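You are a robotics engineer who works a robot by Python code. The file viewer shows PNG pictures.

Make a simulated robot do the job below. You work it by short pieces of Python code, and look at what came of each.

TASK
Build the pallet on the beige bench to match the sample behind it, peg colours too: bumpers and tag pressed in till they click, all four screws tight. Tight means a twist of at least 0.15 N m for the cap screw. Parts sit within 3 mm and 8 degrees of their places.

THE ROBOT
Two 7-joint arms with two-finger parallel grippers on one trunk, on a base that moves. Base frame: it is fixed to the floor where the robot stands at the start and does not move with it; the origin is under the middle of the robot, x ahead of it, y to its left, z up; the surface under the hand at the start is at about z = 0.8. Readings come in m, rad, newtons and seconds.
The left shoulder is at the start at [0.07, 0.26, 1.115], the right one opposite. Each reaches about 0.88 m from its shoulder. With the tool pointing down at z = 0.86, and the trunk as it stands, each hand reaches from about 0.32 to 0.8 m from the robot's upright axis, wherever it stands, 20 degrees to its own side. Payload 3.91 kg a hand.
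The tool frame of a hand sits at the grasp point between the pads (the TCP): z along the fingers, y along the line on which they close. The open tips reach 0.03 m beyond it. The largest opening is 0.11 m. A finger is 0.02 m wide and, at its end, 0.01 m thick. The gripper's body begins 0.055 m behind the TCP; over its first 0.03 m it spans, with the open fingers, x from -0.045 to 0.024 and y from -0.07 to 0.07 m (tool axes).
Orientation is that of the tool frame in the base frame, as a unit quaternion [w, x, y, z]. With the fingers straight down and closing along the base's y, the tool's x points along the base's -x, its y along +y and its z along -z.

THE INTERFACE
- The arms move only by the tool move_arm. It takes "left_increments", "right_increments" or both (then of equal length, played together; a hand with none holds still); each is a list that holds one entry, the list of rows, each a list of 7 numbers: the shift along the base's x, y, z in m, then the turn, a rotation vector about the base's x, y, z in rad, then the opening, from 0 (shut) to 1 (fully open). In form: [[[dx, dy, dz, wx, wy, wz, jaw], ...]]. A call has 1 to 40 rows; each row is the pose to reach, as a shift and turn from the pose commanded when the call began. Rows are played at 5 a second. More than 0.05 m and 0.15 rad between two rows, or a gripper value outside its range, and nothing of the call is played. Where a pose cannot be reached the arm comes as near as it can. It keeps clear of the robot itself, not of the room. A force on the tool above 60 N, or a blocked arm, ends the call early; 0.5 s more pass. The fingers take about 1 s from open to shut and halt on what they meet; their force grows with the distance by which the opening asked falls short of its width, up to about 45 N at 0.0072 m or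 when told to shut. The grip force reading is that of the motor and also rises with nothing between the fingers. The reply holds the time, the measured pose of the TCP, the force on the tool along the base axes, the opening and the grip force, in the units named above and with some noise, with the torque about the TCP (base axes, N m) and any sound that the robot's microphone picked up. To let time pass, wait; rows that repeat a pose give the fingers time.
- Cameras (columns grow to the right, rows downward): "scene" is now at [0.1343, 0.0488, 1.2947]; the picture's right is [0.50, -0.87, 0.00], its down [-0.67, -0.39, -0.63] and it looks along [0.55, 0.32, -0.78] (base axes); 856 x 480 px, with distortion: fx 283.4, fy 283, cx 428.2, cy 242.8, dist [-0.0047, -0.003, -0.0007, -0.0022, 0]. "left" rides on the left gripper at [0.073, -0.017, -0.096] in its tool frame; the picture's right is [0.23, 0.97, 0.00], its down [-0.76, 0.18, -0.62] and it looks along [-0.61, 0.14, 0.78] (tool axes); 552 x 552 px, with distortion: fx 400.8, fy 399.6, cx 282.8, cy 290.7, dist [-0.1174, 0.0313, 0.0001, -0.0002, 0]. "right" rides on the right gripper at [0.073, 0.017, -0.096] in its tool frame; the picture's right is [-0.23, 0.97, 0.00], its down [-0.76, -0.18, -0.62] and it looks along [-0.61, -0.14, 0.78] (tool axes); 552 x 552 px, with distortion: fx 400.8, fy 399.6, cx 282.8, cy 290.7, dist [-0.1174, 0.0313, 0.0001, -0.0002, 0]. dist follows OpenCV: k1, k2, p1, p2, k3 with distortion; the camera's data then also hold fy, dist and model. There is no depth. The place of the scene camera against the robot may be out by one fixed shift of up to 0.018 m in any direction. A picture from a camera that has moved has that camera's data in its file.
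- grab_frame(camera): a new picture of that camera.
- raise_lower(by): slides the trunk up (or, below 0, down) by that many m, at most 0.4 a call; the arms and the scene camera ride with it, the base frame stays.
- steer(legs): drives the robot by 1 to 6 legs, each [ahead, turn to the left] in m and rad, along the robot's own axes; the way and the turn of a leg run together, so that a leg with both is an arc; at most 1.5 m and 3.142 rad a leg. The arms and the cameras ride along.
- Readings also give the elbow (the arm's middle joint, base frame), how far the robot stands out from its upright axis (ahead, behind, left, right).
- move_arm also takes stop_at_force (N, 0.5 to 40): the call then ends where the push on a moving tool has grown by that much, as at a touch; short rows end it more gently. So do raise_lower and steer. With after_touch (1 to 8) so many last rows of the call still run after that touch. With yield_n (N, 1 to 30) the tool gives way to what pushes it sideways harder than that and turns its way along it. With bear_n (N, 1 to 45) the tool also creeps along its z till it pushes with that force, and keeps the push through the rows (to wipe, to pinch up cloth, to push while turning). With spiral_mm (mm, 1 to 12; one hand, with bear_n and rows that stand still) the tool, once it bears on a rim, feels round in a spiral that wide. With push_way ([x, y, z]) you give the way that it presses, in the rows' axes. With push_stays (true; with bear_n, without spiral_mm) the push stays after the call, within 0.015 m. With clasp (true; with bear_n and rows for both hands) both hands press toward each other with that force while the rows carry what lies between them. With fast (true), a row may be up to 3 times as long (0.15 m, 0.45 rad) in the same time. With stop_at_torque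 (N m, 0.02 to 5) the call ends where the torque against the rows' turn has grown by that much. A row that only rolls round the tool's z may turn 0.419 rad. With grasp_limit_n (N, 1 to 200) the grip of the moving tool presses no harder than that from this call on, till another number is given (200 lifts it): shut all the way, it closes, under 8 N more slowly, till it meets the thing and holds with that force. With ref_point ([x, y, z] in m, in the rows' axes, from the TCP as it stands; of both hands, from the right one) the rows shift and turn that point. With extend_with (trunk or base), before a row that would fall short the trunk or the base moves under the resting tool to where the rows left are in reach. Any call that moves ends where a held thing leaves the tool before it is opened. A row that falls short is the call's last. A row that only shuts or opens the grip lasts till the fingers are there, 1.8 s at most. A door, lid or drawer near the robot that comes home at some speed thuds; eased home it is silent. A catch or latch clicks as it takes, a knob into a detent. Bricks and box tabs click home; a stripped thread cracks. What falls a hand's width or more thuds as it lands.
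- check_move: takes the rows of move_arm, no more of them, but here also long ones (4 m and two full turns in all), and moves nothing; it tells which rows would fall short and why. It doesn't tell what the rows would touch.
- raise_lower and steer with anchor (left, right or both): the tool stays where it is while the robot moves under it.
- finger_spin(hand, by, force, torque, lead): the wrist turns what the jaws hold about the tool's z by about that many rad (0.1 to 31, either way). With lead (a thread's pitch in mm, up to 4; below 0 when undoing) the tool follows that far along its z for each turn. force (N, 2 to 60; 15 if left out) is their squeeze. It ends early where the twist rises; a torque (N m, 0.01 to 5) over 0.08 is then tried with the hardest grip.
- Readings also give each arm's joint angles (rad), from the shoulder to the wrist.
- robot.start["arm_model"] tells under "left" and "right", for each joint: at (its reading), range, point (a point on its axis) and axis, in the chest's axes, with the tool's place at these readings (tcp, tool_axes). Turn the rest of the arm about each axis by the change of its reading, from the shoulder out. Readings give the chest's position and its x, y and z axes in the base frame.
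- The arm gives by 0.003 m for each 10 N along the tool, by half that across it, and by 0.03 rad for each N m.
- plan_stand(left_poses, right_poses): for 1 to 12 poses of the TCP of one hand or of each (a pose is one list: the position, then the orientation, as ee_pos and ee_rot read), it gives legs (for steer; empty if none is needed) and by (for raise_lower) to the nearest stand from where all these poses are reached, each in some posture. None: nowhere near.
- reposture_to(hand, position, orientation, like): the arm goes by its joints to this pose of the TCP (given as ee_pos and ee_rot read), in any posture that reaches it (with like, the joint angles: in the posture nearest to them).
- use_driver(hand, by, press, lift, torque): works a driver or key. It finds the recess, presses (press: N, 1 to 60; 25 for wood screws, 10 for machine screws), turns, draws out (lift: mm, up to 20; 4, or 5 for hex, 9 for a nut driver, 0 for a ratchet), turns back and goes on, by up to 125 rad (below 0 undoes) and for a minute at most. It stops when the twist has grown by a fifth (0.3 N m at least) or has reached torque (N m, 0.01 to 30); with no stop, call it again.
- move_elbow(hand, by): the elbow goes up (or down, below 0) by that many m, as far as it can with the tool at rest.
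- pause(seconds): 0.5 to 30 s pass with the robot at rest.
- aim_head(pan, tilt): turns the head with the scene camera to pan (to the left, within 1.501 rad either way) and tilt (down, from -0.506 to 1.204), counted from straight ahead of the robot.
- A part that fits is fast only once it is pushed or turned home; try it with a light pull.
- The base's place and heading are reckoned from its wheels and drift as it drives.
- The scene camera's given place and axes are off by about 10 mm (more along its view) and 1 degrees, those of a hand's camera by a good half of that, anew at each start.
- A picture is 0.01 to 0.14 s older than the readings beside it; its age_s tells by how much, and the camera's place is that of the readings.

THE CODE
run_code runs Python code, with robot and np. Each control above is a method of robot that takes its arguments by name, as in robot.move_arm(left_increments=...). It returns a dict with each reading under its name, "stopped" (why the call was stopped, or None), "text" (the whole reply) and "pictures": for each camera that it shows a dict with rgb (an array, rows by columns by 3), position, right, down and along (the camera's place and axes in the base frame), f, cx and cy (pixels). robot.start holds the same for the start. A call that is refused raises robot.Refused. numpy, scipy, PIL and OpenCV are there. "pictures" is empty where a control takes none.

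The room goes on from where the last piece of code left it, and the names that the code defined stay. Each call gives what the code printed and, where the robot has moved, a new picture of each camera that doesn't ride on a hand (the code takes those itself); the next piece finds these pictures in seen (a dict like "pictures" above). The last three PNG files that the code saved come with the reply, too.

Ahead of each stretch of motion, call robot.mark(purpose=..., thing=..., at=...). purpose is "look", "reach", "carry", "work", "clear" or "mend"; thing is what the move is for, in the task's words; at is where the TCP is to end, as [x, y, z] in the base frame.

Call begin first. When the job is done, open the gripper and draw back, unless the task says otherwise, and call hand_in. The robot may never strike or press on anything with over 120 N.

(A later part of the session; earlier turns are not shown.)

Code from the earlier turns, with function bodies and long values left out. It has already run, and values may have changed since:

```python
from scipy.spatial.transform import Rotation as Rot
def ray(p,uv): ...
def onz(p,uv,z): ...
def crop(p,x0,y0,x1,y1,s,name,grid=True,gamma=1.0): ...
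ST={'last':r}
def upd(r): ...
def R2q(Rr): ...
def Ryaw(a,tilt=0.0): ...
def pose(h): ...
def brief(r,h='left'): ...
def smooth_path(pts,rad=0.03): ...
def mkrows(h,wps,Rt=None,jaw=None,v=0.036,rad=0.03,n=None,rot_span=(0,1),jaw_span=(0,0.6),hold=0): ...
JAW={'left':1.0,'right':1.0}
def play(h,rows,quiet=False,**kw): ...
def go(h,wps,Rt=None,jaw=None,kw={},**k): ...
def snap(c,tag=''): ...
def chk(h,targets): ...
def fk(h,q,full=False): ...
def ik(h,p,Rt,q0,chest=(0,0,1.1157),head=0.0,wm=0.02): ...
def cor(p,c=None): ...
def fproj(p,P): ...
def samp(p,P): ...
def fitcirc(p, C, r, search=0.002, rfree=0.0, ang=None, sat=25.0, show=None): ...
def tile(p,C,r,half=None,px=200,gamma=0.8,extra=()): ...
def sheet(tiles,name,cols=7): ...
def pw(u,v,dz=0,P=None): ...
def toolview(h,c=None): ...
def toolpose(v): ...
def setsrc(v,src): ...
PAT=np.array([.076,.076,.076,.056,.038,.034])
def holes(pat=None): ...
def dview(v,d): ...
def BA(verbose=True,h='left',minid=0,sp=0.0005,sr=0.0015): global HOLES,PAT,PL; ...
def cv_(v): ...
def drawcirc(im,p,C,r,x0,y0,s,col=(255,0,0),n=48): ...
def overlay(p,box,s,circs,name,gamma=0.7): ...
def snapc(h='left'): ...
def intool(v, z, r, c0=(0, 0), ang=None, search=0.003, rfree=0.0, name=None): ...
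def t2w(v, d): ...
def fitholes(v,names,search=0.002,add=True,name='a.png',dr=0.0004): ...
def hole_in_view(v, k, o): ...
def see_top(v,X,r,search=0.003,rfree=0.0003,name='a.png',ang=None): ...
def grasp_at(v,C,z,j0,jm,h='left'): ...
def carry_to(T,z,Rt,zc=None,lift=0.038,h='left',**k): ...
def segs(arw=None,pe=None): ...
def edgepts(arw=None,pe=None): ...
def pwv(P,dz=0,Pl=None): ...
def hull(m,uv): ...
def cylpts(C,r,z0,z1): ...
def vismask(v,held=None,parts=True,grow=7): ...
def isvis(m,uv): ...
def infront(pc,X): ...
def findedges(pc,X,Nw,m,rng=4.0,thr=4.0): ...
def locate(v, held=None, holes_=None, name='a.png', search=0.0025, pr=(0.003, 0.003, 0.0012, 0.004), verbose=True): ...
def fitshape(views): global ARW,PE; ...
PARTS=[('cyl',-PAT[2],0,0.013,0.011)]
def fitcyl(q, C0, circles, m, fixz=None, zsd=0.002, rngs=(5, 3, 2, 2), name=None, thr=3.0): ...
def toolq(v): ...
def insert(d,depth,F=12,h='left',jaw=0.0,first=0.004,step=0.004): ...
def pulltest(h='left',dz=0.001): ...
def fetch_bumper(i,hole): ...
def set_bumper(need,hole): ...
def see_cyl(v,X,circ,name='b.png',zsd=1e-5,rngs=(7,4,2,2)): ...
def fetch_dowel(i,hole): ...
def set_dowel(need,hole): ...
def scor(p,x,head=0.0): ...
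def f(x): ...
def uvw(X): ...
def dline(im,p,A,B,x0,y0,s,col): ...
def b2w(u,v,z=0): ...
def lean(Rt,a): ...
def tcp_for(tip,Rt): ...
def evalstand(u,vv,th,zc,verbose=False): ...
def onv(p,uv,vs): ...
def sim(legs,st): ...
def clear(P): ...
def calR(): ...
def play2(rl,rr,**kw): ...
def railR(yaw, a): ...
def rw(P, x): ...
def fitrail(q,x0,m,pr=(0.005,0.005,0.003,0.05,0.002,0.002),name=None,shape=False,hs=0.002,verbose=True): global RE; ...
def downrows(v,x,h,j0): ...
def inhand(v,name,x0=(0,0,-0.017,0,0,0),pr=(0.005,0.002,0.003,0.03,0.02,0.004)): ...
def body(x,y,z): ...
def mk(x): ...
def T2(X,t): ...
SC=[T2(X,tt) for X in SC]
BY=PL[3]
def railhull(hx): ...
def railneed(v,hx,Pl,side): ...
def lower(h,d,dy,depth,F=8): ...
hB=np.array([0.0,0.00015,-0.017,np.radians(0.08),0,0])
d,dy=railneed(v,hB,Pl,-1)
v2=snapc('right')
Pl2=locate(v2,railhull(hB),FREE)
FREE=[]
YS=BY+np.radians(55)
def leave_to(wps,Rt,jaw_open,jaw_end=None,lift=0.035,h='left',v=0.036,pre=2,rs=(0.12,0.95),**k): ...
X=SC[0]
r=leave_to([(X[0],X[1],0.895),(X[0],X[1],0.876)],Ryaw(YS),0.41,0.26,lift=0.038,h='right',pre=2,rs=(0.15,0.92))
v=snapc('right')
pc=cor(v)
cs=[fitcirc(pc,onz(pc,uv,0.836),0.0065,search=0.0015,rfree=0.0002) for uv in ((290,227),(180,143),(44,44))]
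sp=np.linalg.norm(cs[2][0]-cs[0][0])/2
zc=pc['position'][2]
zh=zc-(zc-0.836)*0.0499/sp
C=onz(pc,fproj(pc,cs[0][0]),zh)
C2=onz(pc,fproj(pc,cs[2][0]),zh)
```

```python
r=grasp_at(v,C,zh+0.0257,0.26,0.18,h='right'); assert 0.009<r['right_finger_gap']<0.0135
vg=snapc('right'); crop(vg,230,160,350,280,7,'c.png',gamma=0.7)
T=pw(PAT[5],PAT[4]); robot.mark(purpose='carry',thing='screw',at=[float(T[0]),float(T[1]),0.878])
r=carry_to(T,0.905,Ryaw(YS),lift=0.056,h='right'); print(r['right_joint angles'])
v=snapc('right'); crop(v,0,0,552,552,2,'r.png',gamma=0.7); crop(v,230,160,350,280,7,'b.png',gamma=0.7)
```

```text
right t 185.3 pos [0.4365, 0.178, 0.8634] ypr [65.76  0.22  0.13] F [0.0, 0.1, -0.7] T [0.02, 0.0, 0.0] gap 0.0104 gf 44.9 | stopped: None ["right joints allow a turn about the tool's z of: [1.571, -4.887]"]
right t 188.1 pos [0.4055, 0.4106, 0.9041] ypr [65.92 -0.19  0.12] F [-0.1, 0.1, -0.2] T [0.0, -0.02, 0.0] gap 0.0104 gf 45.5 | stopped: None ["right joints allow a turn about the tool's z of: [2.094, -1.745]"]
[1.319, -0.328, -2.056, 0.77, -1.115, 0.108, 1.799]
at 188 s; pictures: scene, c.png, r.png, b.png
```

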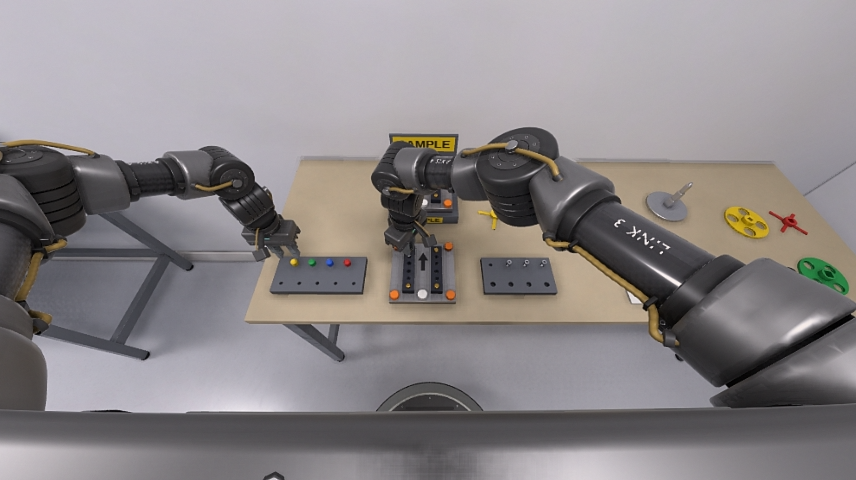

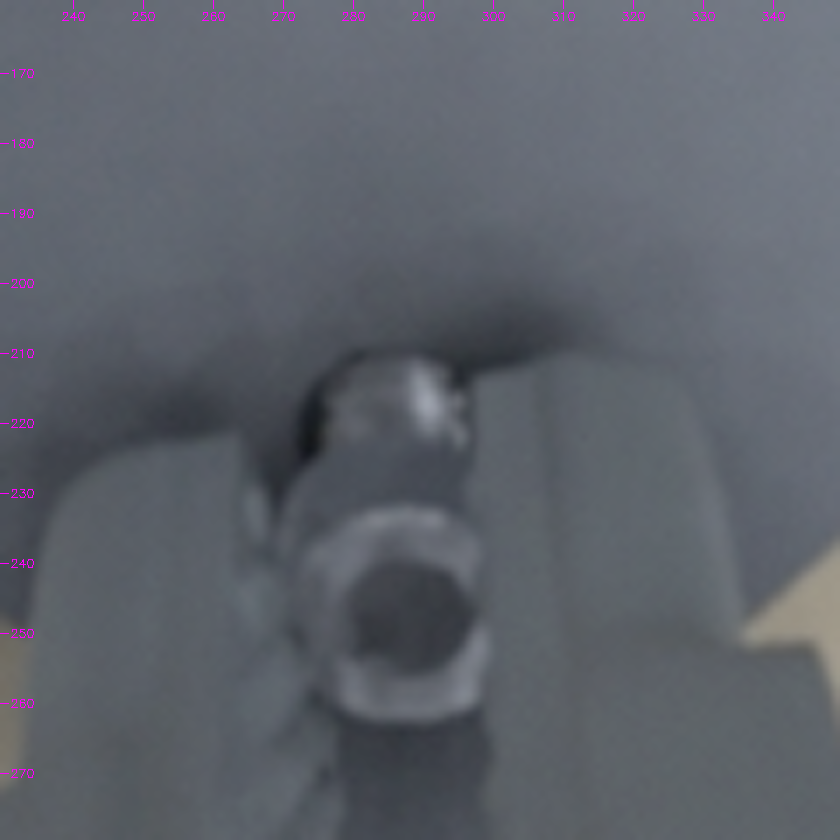

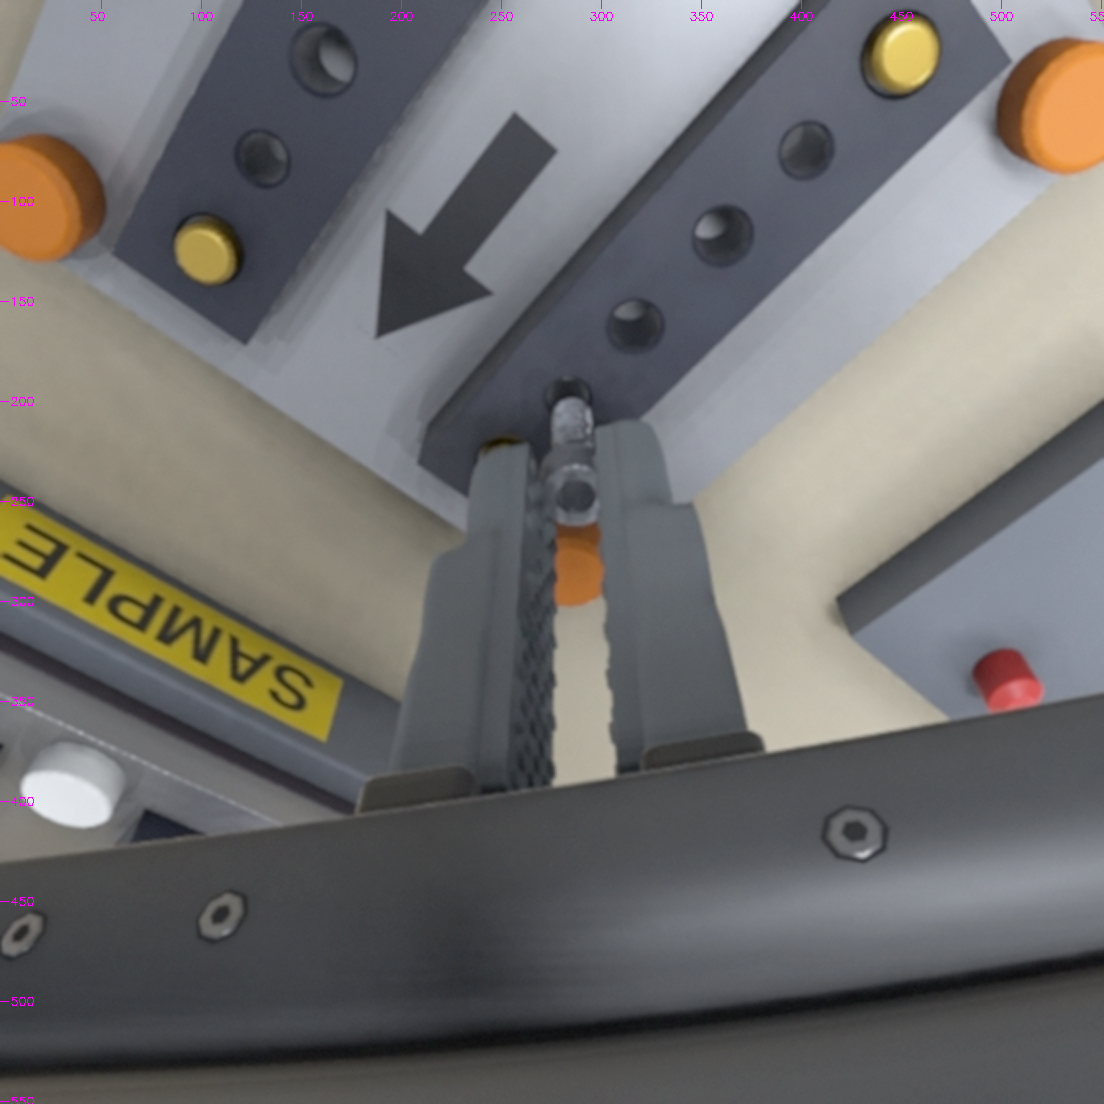

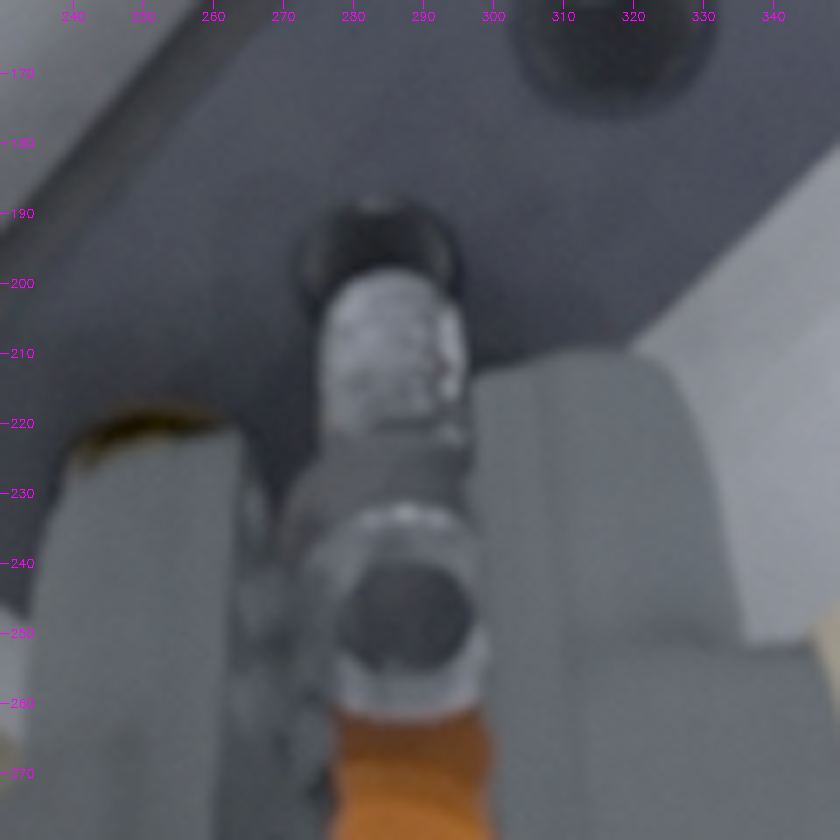

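```python
HS=[cylpts((0,0),0.007,0.024,0.035),cylpts((0,0),0.0045,0.03,0.061)]
def seerail(v,side,held,name='a.png',Pl=None,hide=()):
    if Pl is None: Pl=locate(v,held,[],name=None)
    m=vismask(v,held,parts=False,grow=5); pc=cor(v); mm=np.zeros((552,552),np.uint8)
    for u_,v_,r_,h0,h1 in list(hide)+[(a*PAT[3],side*PAT[4],0.003,0.02,0.022) for a in(-1,1)]: hull(mm,fproj(pc,cylpts(pw(u_,v_,0,Pl),r_,Pl[2]+h0,Pl[2]+h1)))
    x,_=fitrail(pc,np.r_[pw(0,side*PAT[4],0.0202,Pl),Pl[3],0,0],m&(mm==0),pr=(0.001,0.001,0.0007,0.008,0.002,0.002),name=name,hs=0.0012)
    print('rail - plate model mm',np.round((x[:3]-pw(0,side*PAT[4],0.0202,Pl))*1e3,2)); return x,Pl
xr,Pl=seerail(v,1,HS)
q=toolq(v); m=vismask(v,parts=False,grow=1)
for zt in (-0.0257,-0.0268):
    Chd,rf,s=fitcirc(q,[0,0,zt],0.0034,search=0.002); print('socket',np.round(Chd*1e3,2))
    for Ls in (0.033,0.034):
        Cb,n,e=fitcyl(q,[0,0,zt-Ls],[(0.0007,0.004,-80,80)],m,zsd=1e-5,name='c.png'); print('  tip',Ls,np.round(Cb*1e3,2),n,round(e,2))
Hh=rw([(PAT[5],0)],xr)[0]; print('hole in tool',np.round(v['Rt'].inv().apply(Hh-v['tcp'])*[-1,1,-1]*1e3,2))
```

```text
plate-PL mm [-0.6  -0.23 -0.9 ] deg 0.07 sd [0.14 0.11 0.35] edges 119 []
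rail [0.3734 0.4038 0.8386] [11.25 -0.   -0.02] sd [0.09 0.1  0.28] [0.11 0.11 0.12] size [0.0695 0.0158] edges 65 [(-0.0558, [0.3, -0.2]), (-0.0339, [0.1, 0.2]), (-0.0124, [-0.5, -0.0]), (0.0124, [0.1, -0.3])]
rail - plate model mm [ 0.68  0.63 -0.39]
socket [ 6.60e-01  1.00e-02 -2.57e+01]
  tip 0.033 [  0.52  -0.38 -58.7 ] 33 0.0
  tip 0.034 [  0.98  -0.48 -59.7 ] 33 0.02
socket [  1.34  -0.13 -26.8 ]
  tip 0.033 [  1.03  -0.5  -59.8 ] 33 0.01
  tip 0.034 [  1.48  -0.61 -60.8 ] 33 0.03
hole in tool [  0.07  -0.95 -65.53]
at 188 s; pictures: a.png, c.png
```

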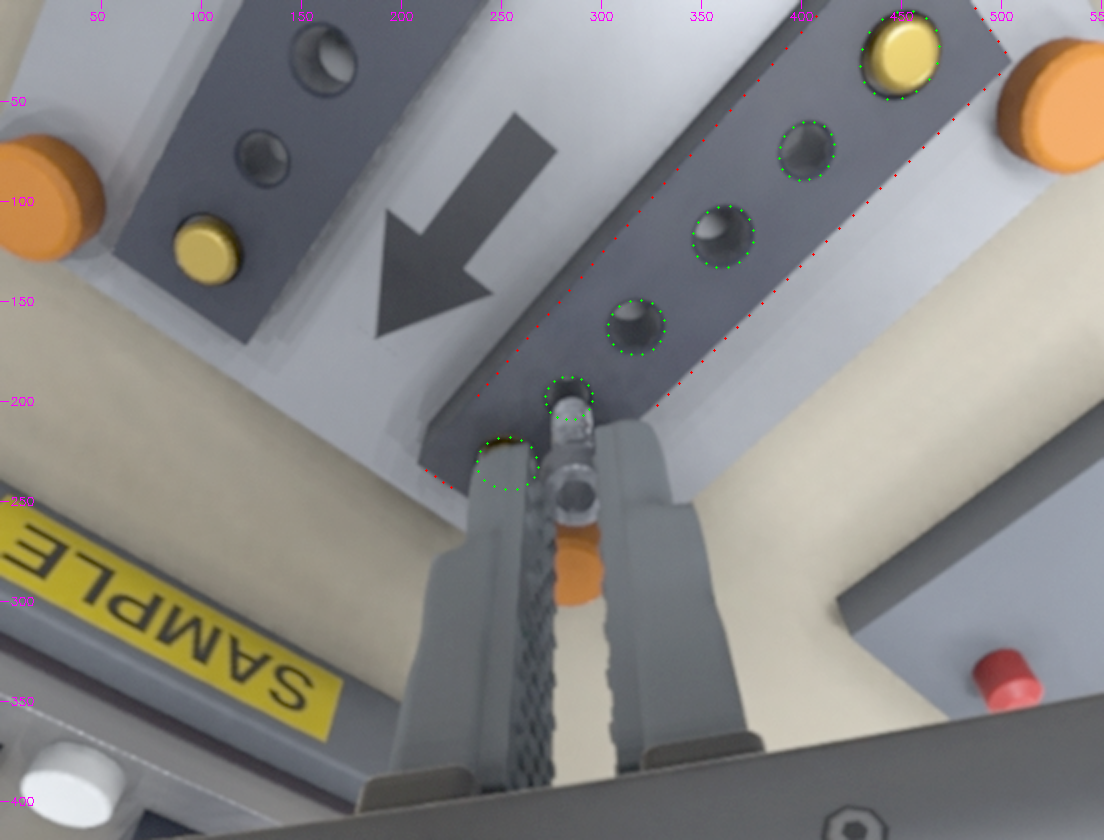

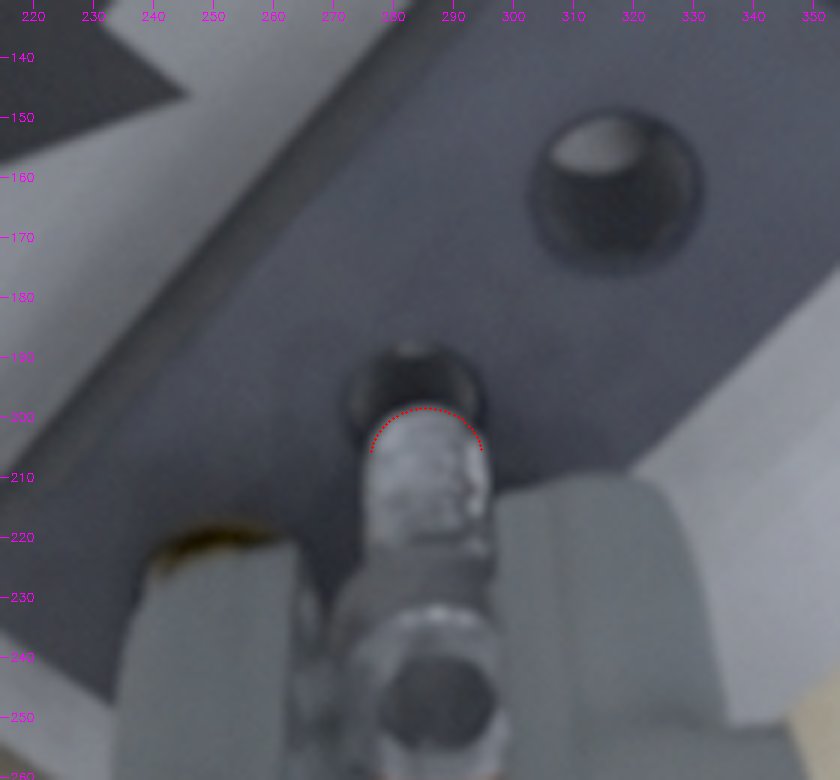

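```python
def drop_screw(v,Hh,tip,F=4):
    d=Hh-(v['tcp']+t2w(v,tip)); e=t2w(v,(tip[0]*0.5,0,0)); depth=-d[2]+0.02+0.005; print('need',np.round(d*1e3,2))
    zs=[0.003]
    while zs[-1]<depth-1e-6: zs.append(min(depth,zs[-1]+(0.004 if zs[-1]<depth-0.009 else 0.002)))
    rows=[]
    for z in zs:
        a=np.clip((z+d[2]-0.006)/0.01,0,1); rows.append([float(d[0]+a*e[0]),float(d[1]+a*e[1]),-float(z),0,0,0,0])
    return play('right',rows,stop_at_force=F)
r=drop_screw(v,Hh,np.array([0.0008,-0.0004,-0.0593]))
v2=snapc('right'); xr2,Pl2=seerail(v2,1,HS); Hh2=rw([(PAT[5],0)],xr2)[0]; print('hole in tool',np.round(v2['Rt'].inv().apply(Hh2-v2['tcp'])*[-1,1,-1]*1e3,2)); crop(v2,230,160,350,280,7,'b.png',gamma=0.7)
```

```text
need [ 0.22 -0.88 -6.23]
right t 190.4 pos [0.4052, 0.4072, 0.8777] ypr [ 6.592e+01 -3.000e-02  1.600e-01] F [-0.7, -0.5, 0.3] T [-0.05, 0.05, -0.04] gap 0.0104 gf 45.3 | stopped: stopped in row 9 (right hand): the force on the tool changed by as much as was asked; the commanded pose now lies on the row's line, as far along as the tool got ["right joints allow a turn about the tool's z of: [2.269, -5.061]", "stopped in row 9 (right hand): the force on the tool changed by as much as was asked; the commanded pose now lies on the row's line, as far along as the tool got"]
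plate-PL mm [-1.53 -2.36 -0.29] deg 0.06 sd [0.14 0.1  0.3 ] edges 115 []
rail [0.3723 0.4014 0.8392] [10.94  0.02 -0.02] sd [0.1  0.11 0.28] [0.1  0.12 0.12] size [0.0695 0.0158] edges 64 [(-0.0558, [0.7, 0.1]), (-0.0339, [0.4, -0.2]), (-0.0124, [-0.3, -0.4]), (0.0124, [-0.6, -0.3])]
rail - plate model mm [ 0.56  0.33 -0.35]
hole in tool [  0.62  -0.16 -38.5 ]
at 190 s; pictures: scene, a.png, b.png
```

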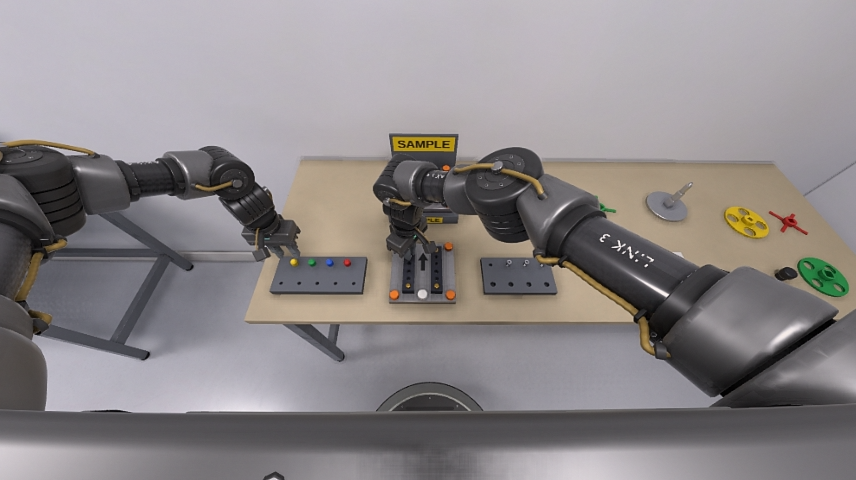

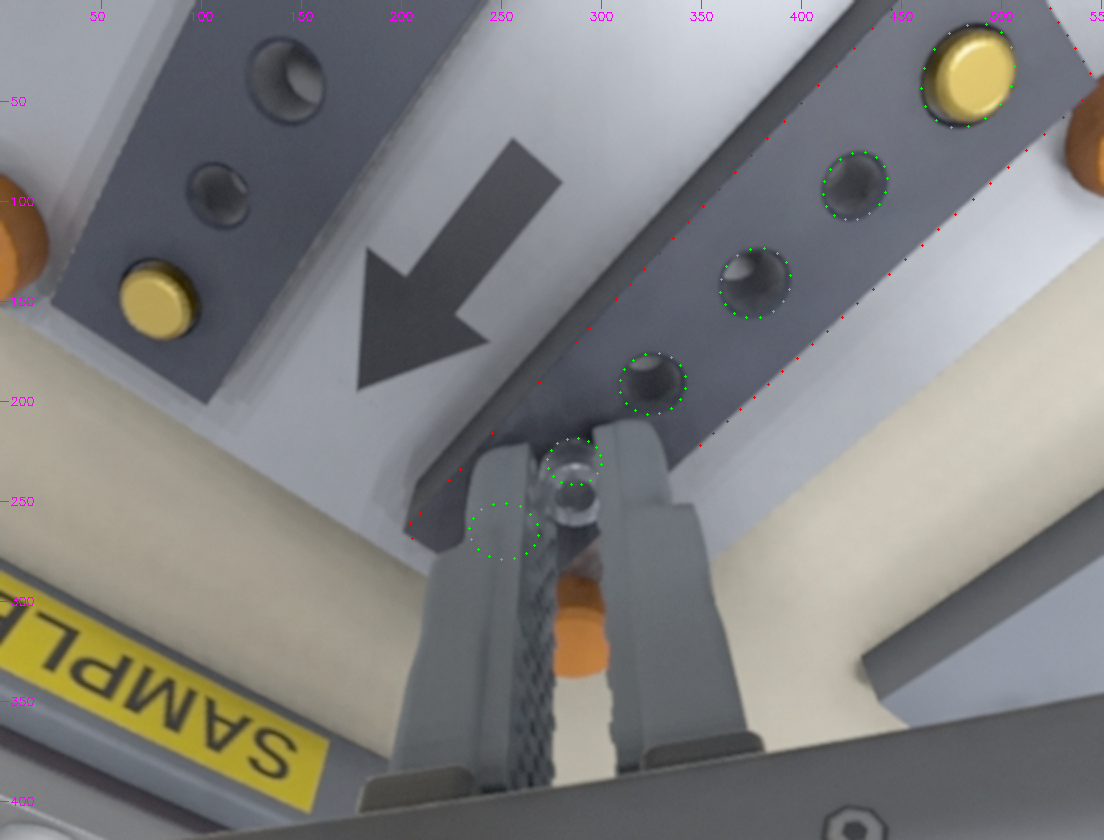

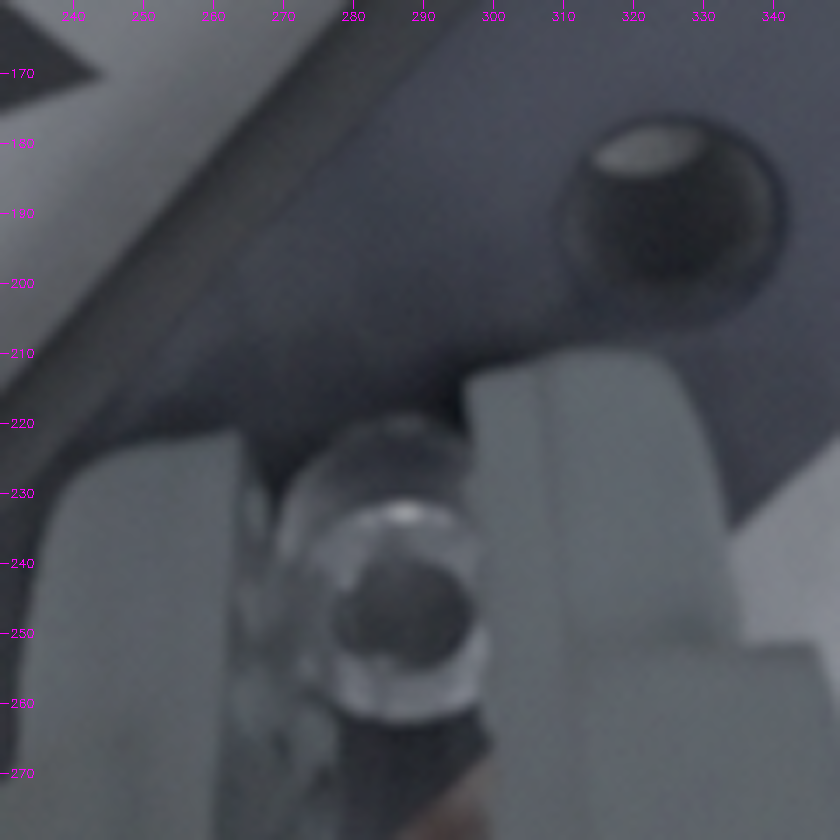

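```python
robot.mark(purpose='work',thing='screw',at=[0.4052,0.4072,0.873])
def spin(by,torque=0.25,lead=1.25,force=20):
    r=upd(robot.finger_spin(hand='right',by=by,force=force,torque=torque,lead=lead)); JAW['right']=r['right_finger_gap']/0.11; brief(r,'right'); print(r['right_joint angles']); return r
def see_screw(side,end,name='b.png',hide=()):
    v=snapc('right'); HH=[cylpts((0,0),0.0075,0.022,0.040)]
    xr,Pl=seerail(v,side,HH,hide=hide); Hh=rw([(end*PAT[5],0)],xr)[0]; pc=cor(v)
    print('hole in tool',np.round(v['Rt'].inv().apply(Hh-v['tcp'])*[-1,1,-1]*1e3,2))
    C,rf,s=fitcirc(pc,Hh+[0,0,0.010],0.0065,search=0.003); d=ray(pc,fproj(pc,C)); o=pc['position']; t=np.dot(Hh[:2]-o[:2],d[:2])/np.dot(d[:2],d[:2]); top=o+d*t
    print('head top above rail mm',round((top[2]-Hh[2])*1e3,2),'side miss',np.round((top-Hh)[:2]*1e3,2),'score',round(s,2))
    overlay(pc,(230,160,350,280),7,[(top,0.0065),(Hh,0.0065)],name); return v,Hh,top
r=spin(9.0)
v,Hh,top=see_screw(1,1)
```

```text
right t 224.8 pos [0.4059, 0.4099, 0.8758] ypr [89.51 -0.32 -0.16] F [0.3, -0.2, 0.5] T [0.02, -0.01, 0.0] gap 0.0189 gf 0.0 | stopped: None ['fingers rolled: 9.006', 'strokes: 5']
[1.066, -0.342, -1.302, 0.405, -1.25, -0.572, 0.785]
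plate-PL mm [-1.23 -0.17 -0.66] deg -0.09 sd [0.1  0.12 0.3 ] edges 119 []
rail [0.3728 0.4036 0.8388] [10.76 -0.   -0.02] sd [0.1  0.11 0.22] [0.1  0.11 0.12] size [0.0695 0.0158] edges 63 [(-0.0558, [-0.1, -0.3]), (-0.0339, [-0.0, -0.3]), (-0.0124, [-0.1, -0.3])]
rail - plate model mm [ 0.68  0.37 -0.36]
hole in tool [  0.16  -0.04 -36.96]
head top above rail mm 10.54 side miss [-0.37  0.09] score 0.6
at 225 s; pictures: scene, a.png, b.png
```

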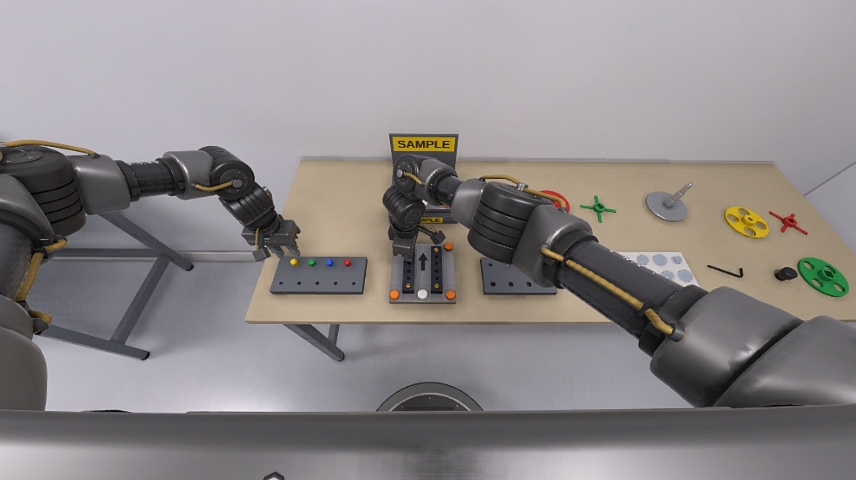

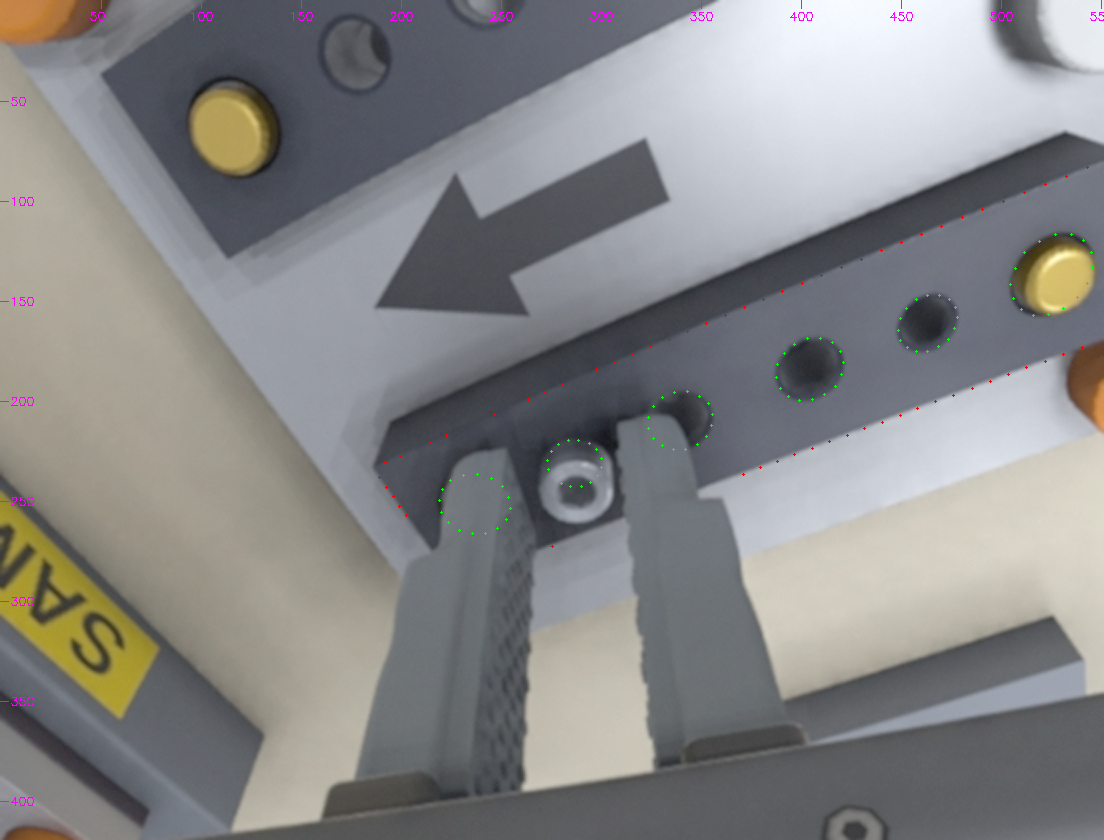

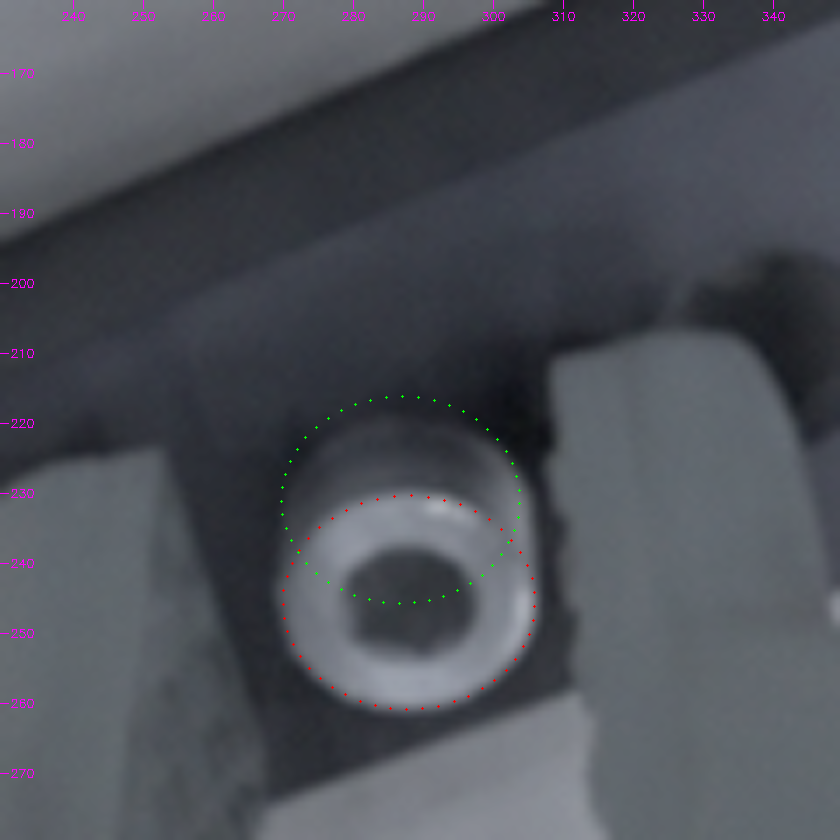

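```python
r=spin(19.0)
v,Hh,top=see_screw(1,1)
```

```text
right t 281.9 pos [0.4069, 0.4093, 0.8753] ypr [-39.01  -0.22  -0.08] F [-1.2, 2.9, 2.4] T [0.01, 0.06, 0.0] gap 0.0123 gf 21.2 | stopped: the arm was blocked (upper arm on the robot's body); the commanded pose is now the measured one ['the right upper arm leant on something, up to 37 N', 'hardest press of base, trunk or arm so far: 35 N', 'stops so far: 1', "stopped: the arm was blocked (upper arm on the robot's body); the commanded pose is now the measured one", 'fingers rolled: 17.383', 'strokes: 7']
[0.716, -0.311, -0.471, 0.742, -0.911, -1.457, 2.334]
plate-PL mm [-0.64 -0.13  0.44] deg -0.01 sd [0.16 0.16 0.26] edges 70 []
rail [0.3735 0.4037 0.84  ] [1.086e+01 4.000e-02 1.000e-02] sd [0.07 0.1  0.17] [0.1  0.12 0.11] size [0.0695 0.0158] edges 74 [(-0.0558, [-0.1, -0.1]), (-0.0339, [-0.1, -0.4]), (-0.0124, [0.1, -0.3]), (0.0124, [-0.1, -0.2])]
rail - plate model mm [ 0.79  0.41 -0.28]
hole in tool [ -0.71   0.49 -35.31]
head top above rail mm 7.76 side miss [-0.45 -0.36] score 0.37
at 282 s; hardest press of base, trunk or arm so far: 35 N; pictures: scene, a.png, b.png
```

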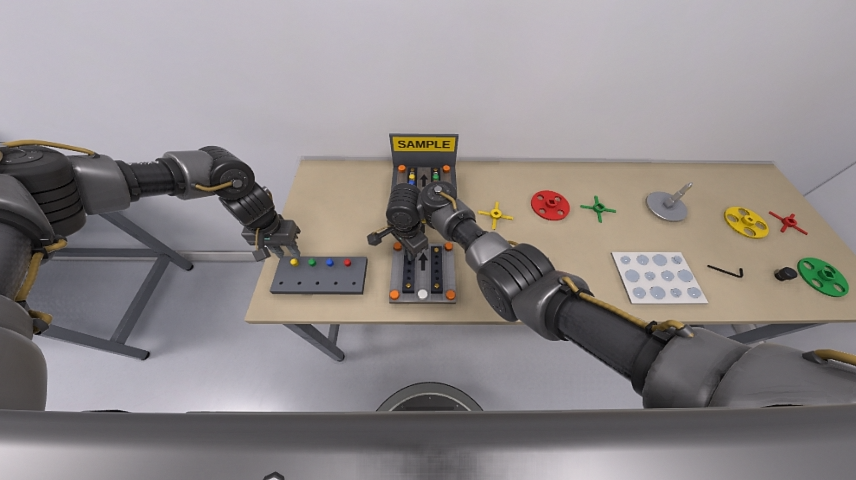

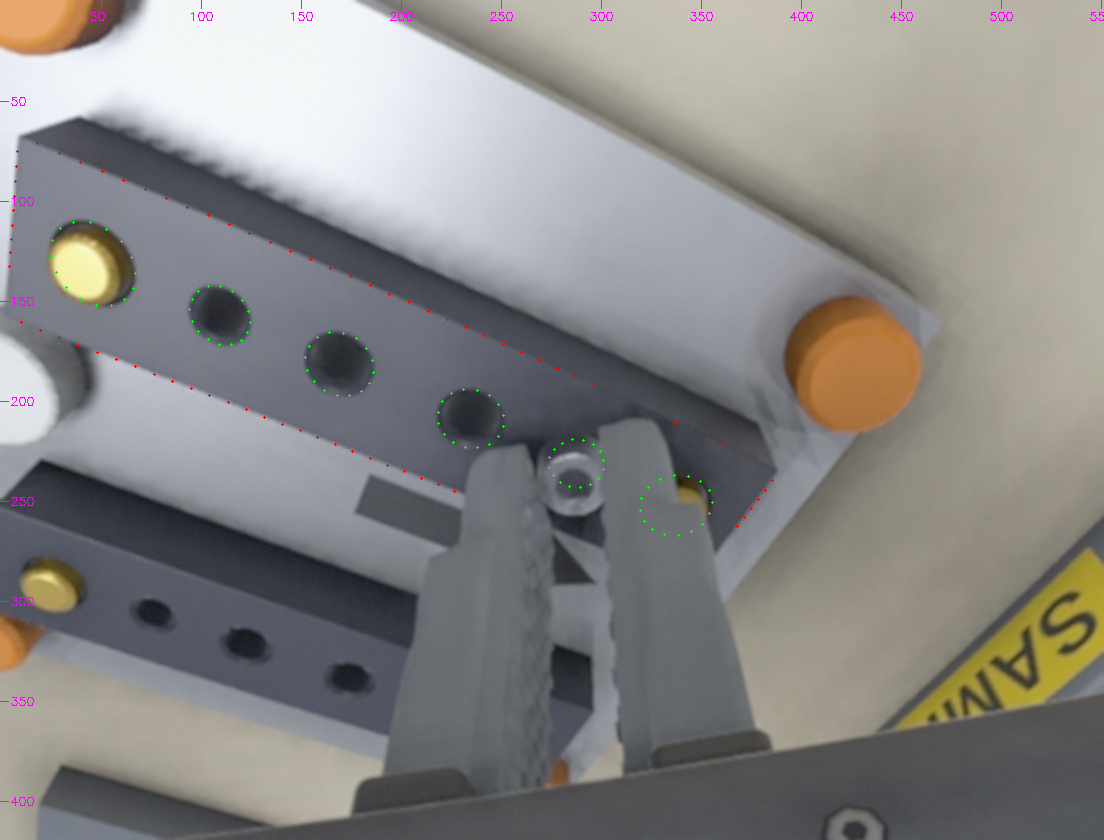

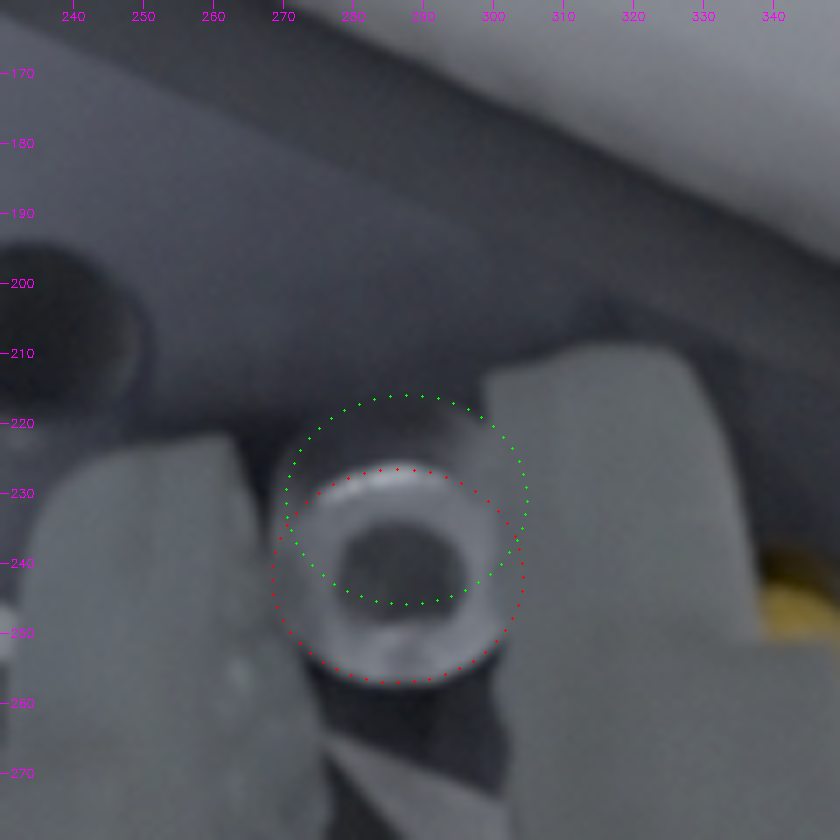

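```python
robot.mark(purpose='mend',thing='screw',at=[0.4069,0.4093,0.905])
rows=[[0,0,0,0,0,0,0.2]]*2+[[0,0,z,0,0,0,0.2] for z in (0.008,0.02,0.03)]
print(robot.check_move(right_increments=[rows])['text'])
bx,by,bh=ST['last']['robot x, y, heading']; chz=ST['last']['chest position'][2]; print(ST['last']['chest position'],ST['last']['right_elbow'])
for dth in (0.2,0.3,0.4):
    for nm_,p in (('FL',pw(.034,.038,.055)),('NL',pw(-.034,.038,.055)),('FR',pw(.034,-.038,.055)),('NR',pw(-.034,-.038,.055)),('s3',SC[3]+[0,0,.026])):
        q_,e,mar=ik('right',p,Ryaw(BY+2.2),np.array([1.3,0.2,-2.0,1.3,-1.0,-0.1,0.5]),chest=(bx,by,chz),head=bh+dth); print(dth,nm_,np.round(q_,2),round(e,4))
```

```text
every row is in reach
[-0.1042, 0.2485, 1.3703] [0.2396, 0.1793, 1.1198]
0.2 FL [ 1.28 -0.02 -1.96  1.04 -1.1  -0.07  0.68] 0.0
0.2 NL [ 1.27  0.01 -1.97  1.34 -1.12 -0.2   0.91] 0.0
0.2 FR [ 1.3   0.19 -1.97  1.29 -1.07 -0.14  0.7 ] 0.0
0.2 NR [ 1.27  0.21 -1.97  1.55 -1.1  -0.28  0.91] 0.0
0.2 s3 [ 1.31  0.88 -2.11  1.59 -0.83 -0.18  0.26] 0.0
0.3 FL [ 1.28  0.13 -1.94  1.21 -1.09 -0.13  0.78] 0.0
0.3 NL [ 1.27  0.14 -1.95  1.46 -1.12 -0.25  1.  ] 0.0
0.3 FR [ 1.3   0.33 -1.97  1.42 -1.06 -0.19  0.78] 0.0
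0.3 NR [ 1.27  0.33 -1.98  1.66 -1.09 -0.32  0.98] 0.0
0.3 s3 [ 1.29  1.03 -2.12  1.67 -0.79 -0.21  0.27] 0.0
0.4 FL [ 1.28  0.27 -1.94  1.35 -1.08 -0.18  0.86] 0.0
0.4 NL [ 1.26  0.27 -1.95  1.58 -1.11 -0.3   1.07] 0.0
0.4 FR [ 1.29  0.46 -1.97  1.54 -1.04 -0.24  0.84] 0.0
0.4 NR [ 1.27  0.45 -2.    1.76 -1.06 -0.37  1.05] 0.0
0.4 s3 [ 1.25  1.17 -2.13  1.73 -0.74 -0.24  0.27] 0.0
at 282 s; hardest press of base, trunk or arm so far: 35 N; pictures: scene
```

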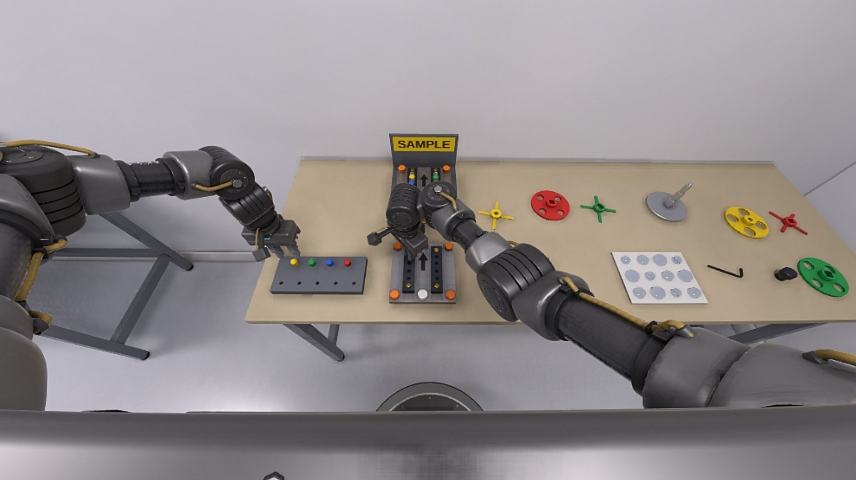

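```python
r=play('right',rows); print(r['right_joint angles'])
assert r['stopped'] is None
r=upd(robot.steer(legs=[[0,0.35]],anchor='right')); brief(r,'right'); print(r['right_joint angles'],r['right_elbow'],r['robot x, y, heading'])
```

```text
right t 283.6 pos [0.4064, 0.41, 0.8757] ypr [-39.01  -0.22  -0.08] F [0.5, -0.2, -0.6] T [-0.01, 0.02, 0.03] gap 0.022 gf 0.1 | stopped: stopped in row 4 (right hand): the arm was blocked (arm near the robot's body); the commanded pose is now the measured one ["right joints allow a turn about the tool's z of: [0.0, -6.283]", 'the right upper arm leant on something, up to 29 N', 'hardest press of base, trunk or arm so far: 35 N', 'stops so far: 2', "stopped in row 4 (right hand): the arm was blocked (arm near the robot's body); the commanded pose is now the measured one"]
[0.752, -0.305, -0.506, 0.695, -0.991, -1.41, 2.429]
Traceback (most recent call last):
  File "code88", line 3, in <module>
    assert r['stopped'] is None
           ^^^^^^^^^^^^^^^^^^^^
AssertionError
at 284 s; hardest press of base, trunk or arm so far: 35 N; pictures: scene
```

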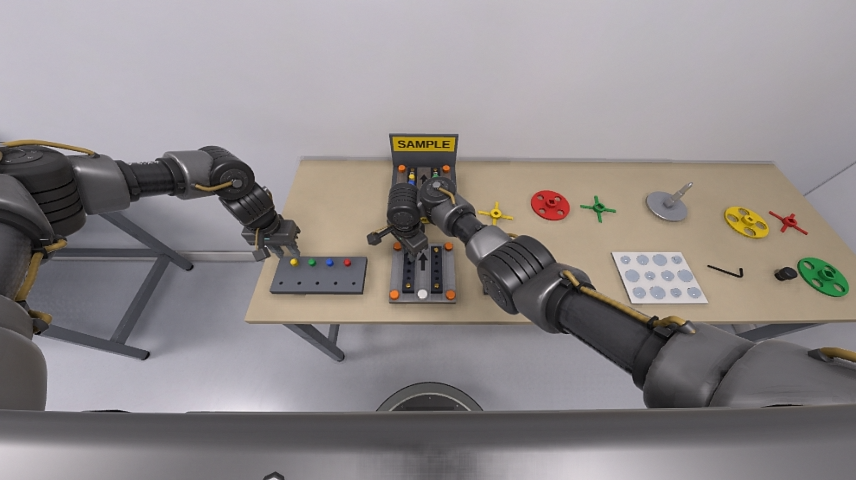

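```python
qn=np.array(ST['last']['right_joint angles'])
def jac(h,q):
    a,b=fk(h,q); J=[]
    for i in range(7):
        d=np.zeros(7);d[i]=1e-5; a2,b2=fk(h,q+d); J.append(np.r_[a2-a,Rot.from_matrix(b2@b.T).as_rotvec()]/1e-5)
    return np.array(J).T
J=jac('right',qn); a,_=fk('right',qn)
for nm_,tw in (('up 3cm',[0,0,.03,0,0,0]),('right 3cm',[0,-.03,0,0,0,0]),('base turn .05',[a[1]*.05,-a[0]*.05,0,0,0,-.05]),('back 3cm',[-.03,0,0,0,0,0])): print(nm_,np.round(np.linalg.pinv(J)@tw,3))
print('null',np.round(np.linalg.svd(J)[2][-1],2)); print(ST['last']['trunk travel left (down, up)'])
```

```text
up 3cm [-0.009 -0.017  0.116  0.082 -0.141 -0.132  0.081]
right 3cm [-0.045  0.052  0.07   0.105 -0.124 -0.064  0.052]
base turn .05 [-0.037  0.044  0.066  0.085 -0.081 -0.056  0.065]
back 3cm [-0.104  0.008  0.05   0.173 -0.145 -0.119  0.126]
null [ 0.25  0.03 -0.3  -0.33 -0.47  0.39  0.61]
[-0.88, 0.06]
at 284 s; hardest press of base, trunk or arm so far: 35 N; pictures: none, as the robot has not moved
```

```python
r=upd(robot.raise_lower(by=0.025)); brief(r,'right'); print(r['right_joint angles'],r['chest position'])
assert r['right_ee_pos'][2]>0.893
r=upd(robot.steer(legs=[[0,0.35]],anchor='right')); brief(r,'right'); print(r['right_joint angles'],r['right_elbow'],r['robot x, y, heading'])
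```

```text
right t 284.7 pos [0.4067, 0.4099, 0.8999] ypr [-39.01  -0.11  -0.04] F [-0.5, 0.4, 0.3] T [0.01, 0.02, 0.01] gap 0.022 gf 0.1 | stopped: None ['hardest press of base, trunk or arm so far: 35 N', 'stops so far: 2']
[0.75, -0.305, -0.504, 0.698, -0.998, -1.41, 2.435] [-0.1026, 0.2478, 1.3949]
right t 287.9 pos [0.4062, 0.4103, 0.9002] ypr [-39.01  -0.43  -0.15] F [-0.4, -0.4, 0.1] T [-0.03, -0.02, 0.02] gap 0.022 gf 0.1 | stopped: None ['hardest press of base, trunk or arm so far: 35 N', 'stops so far: 2', 'cut short: leg 1']
[0.522, -0.227, 0.103, 1.108, -1.407, -1.827, 2.59] [0.2263, 0.2216, 1.0879] [-0.1047, 0.2452, 0.489]
at 288 s; hardest press of base, trunk or arm so far: 35 N; pictures: scene
```

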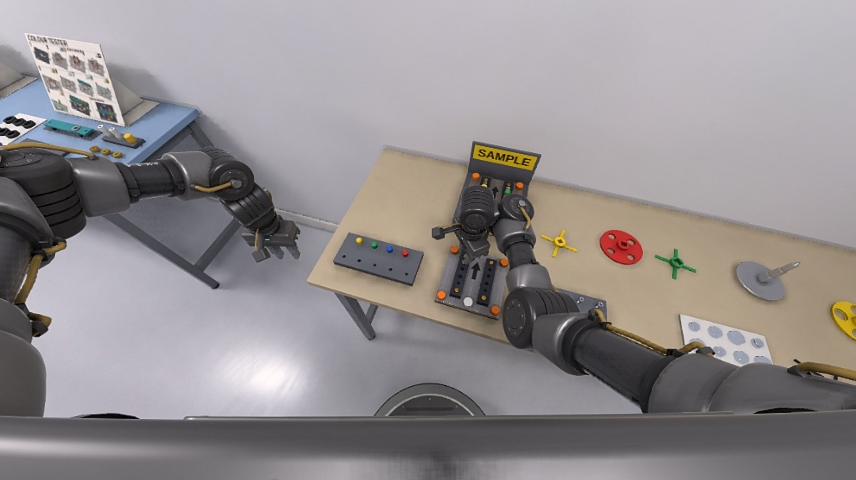

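```python
r=ST['last']; qn=np.array(r['right_joint angles']); chs=np.array(r['chest position']); bh=r['robot x, y, heading'][2]; Rb=Rot.from_rotvec([0,0,bh])
q_=qn.copy(); a0,b0=fk('right',q_); prev=None
for i in range(60):
    n=np.linalg.svd(jac('right',q_))[2][-1]
    if (prev is None and n[2]>0) or (prev is not None and n@prev<0): n=-n
    prev=n; q_=q_+0.07*n
    for _ in range(3):
        a,b=fk('right',q_); q_=q_+np.linalg.pinv(jac('right',q_))@np.r_[a0-a,Rot.from_matrix(b0@b.T).as_rotvec()]
    if i%4==0: print(np.round(q_,2),np.round(Rb.apply(fk('right',q_,True)[2][3])+chs,3))
tp=np.array(r['right_ee_pos'])
for yw,dz in ((BY+1.6,0.0),(BY+1.6,0.03)):
    qb,e,mar=ik('right',tp+[0,0,dz],Ryaw(yw),np.array([1.3,0.2,-2.0,1.3,-1.0,-0.1,1.0]),chest=chs,head=bh); print(np.round(qb,2),e)
    for t in np.linspace(0,1,9):
        a,b,pts=fk('right',qn+(qb-qn)*t,True); print('  ',np.round(Rb.apply(a+b[:,2]*0.03)+chs,3),np.round(b[:,2],2))
```

```text
[ 0.51 -0.23  0.09  1.13 -1.36 -1.82  2.55] [0.225 0.219 1.088]
[ 0.47 -0.22  0.04  1.2  -1.16 -1.81  2.38] [0.215 0.212 1.079]
[ 0.43 -0.2  -0.02  1.26 -0.95 -1.8   2.21] [0.207 0.204 1.072]
[ 0.41 -0.19 -0.08  1.31 -0.74 -1.79  2.05] [0.201 0.196 1.066]
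[ 0.39 -0.17 -0.15  1.35 -0.53 -1.78  1.89] [0.198 0.19  1.062]
[ 0.38 -0.15 -0.23  1.37 -0.31 -1.77  1.74] [0.197 0.184 1.059]
[ 0.38 -0.14 -0.3   1.38 -0.09 -1.77  1.58] [0.198 0.18  1.058]
[ 0.38 -0.12 -0.38  1.38  0.13 -1.77  1.43] [0.201 0.177 1.058]
[ 0.4  -0.11 -0.45  1.36  0.35 -1.77  1.28] [0.205 0.177 1.06 ]
[ 0.42 -0.1  -0.52  1.34  0.57 -1.78  1.12] [0.211 0.179 1.063]
[ 0.44 -0.1  -0.58  1.3   0.79 -1.79  0.96] [0.218 0.184 1.068]
[ 0.48 -0.11 -0.64  1.25  1.   -1.8   0.8 ] [0.225 0.191 1.074]
[ 0.51 -0.12 -0.69  1.19  1.21 -1.81  0.63] [0.231 0.201 1.081]
[ 0.55 -0.14 -0.72  1.11  1.41 -1.83  0.46] [0.237 0.213 1.09 ]
[ 0.59 -0.16 -0.73  1.02  1.59 -1.84  0.28] [0.241 0.227 1.1  ]
[ 1.27  0.12 -1.92  1.21 -1.11 -0.15  1.37] 4.6349239866973625e-08
   [0.406 0.41  0.871] [ 0.01 -0.   -1.  ]
   [0.423 0.475 0.913] [ 0.17  0.05 -0.98]
   [0.421 0.527 0.945] [ 0.27  0.12 -0.95]
   [0.406 0.561 0.961] [ 0.32  0.18 -0.93]
   [0.387 0.575 0.959] [ 0.32  0.22 -0.92]
   [0.374 0.567 0.942] [ 0.27  0.23 -0.93]
   [0.371 0.536 0.916] [ 0.2   0.19 -0.96]
   [0.382 0.483 0.89 ] [ 0.11  0.11 -0.99]
   [0.406 0.41  0.87 ] [ 0.  0. -1.]
[ 1.35  0.14 -1.96  1.3  -1.12 -0.1   1.46] 8.301697091539433e-08
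   [0.406 0.41  0.871] [ 0.01 -0.   -1.  ]
   [0.429 0.479 0.921] [ 0.19  0.06 -0.98]
   [0.428 0.535 0.962] [ 0.31  0.14 -0.94]
   [0.412 0.573 0.985] [ 0.36  0.21 -0.91]
   [0.391 0.589 0.987] [ 0.36  0.26 -0.9 ]
   [0.375 0.581 0.972] [ 0.3   0.27 -0.91]
   [0.371 0.547 0.946] [ 0.22  0.22 -0.95]
   [0.382 0.489 0.919] [ 0.12  0.13 -0.98]
   [0.406 0.41  0.9  ] [ 0.  0. -1.]
at 288 s; hardest press of base, trunk or arm so far: 35 N; pictures: none, as the robot has not moved
```

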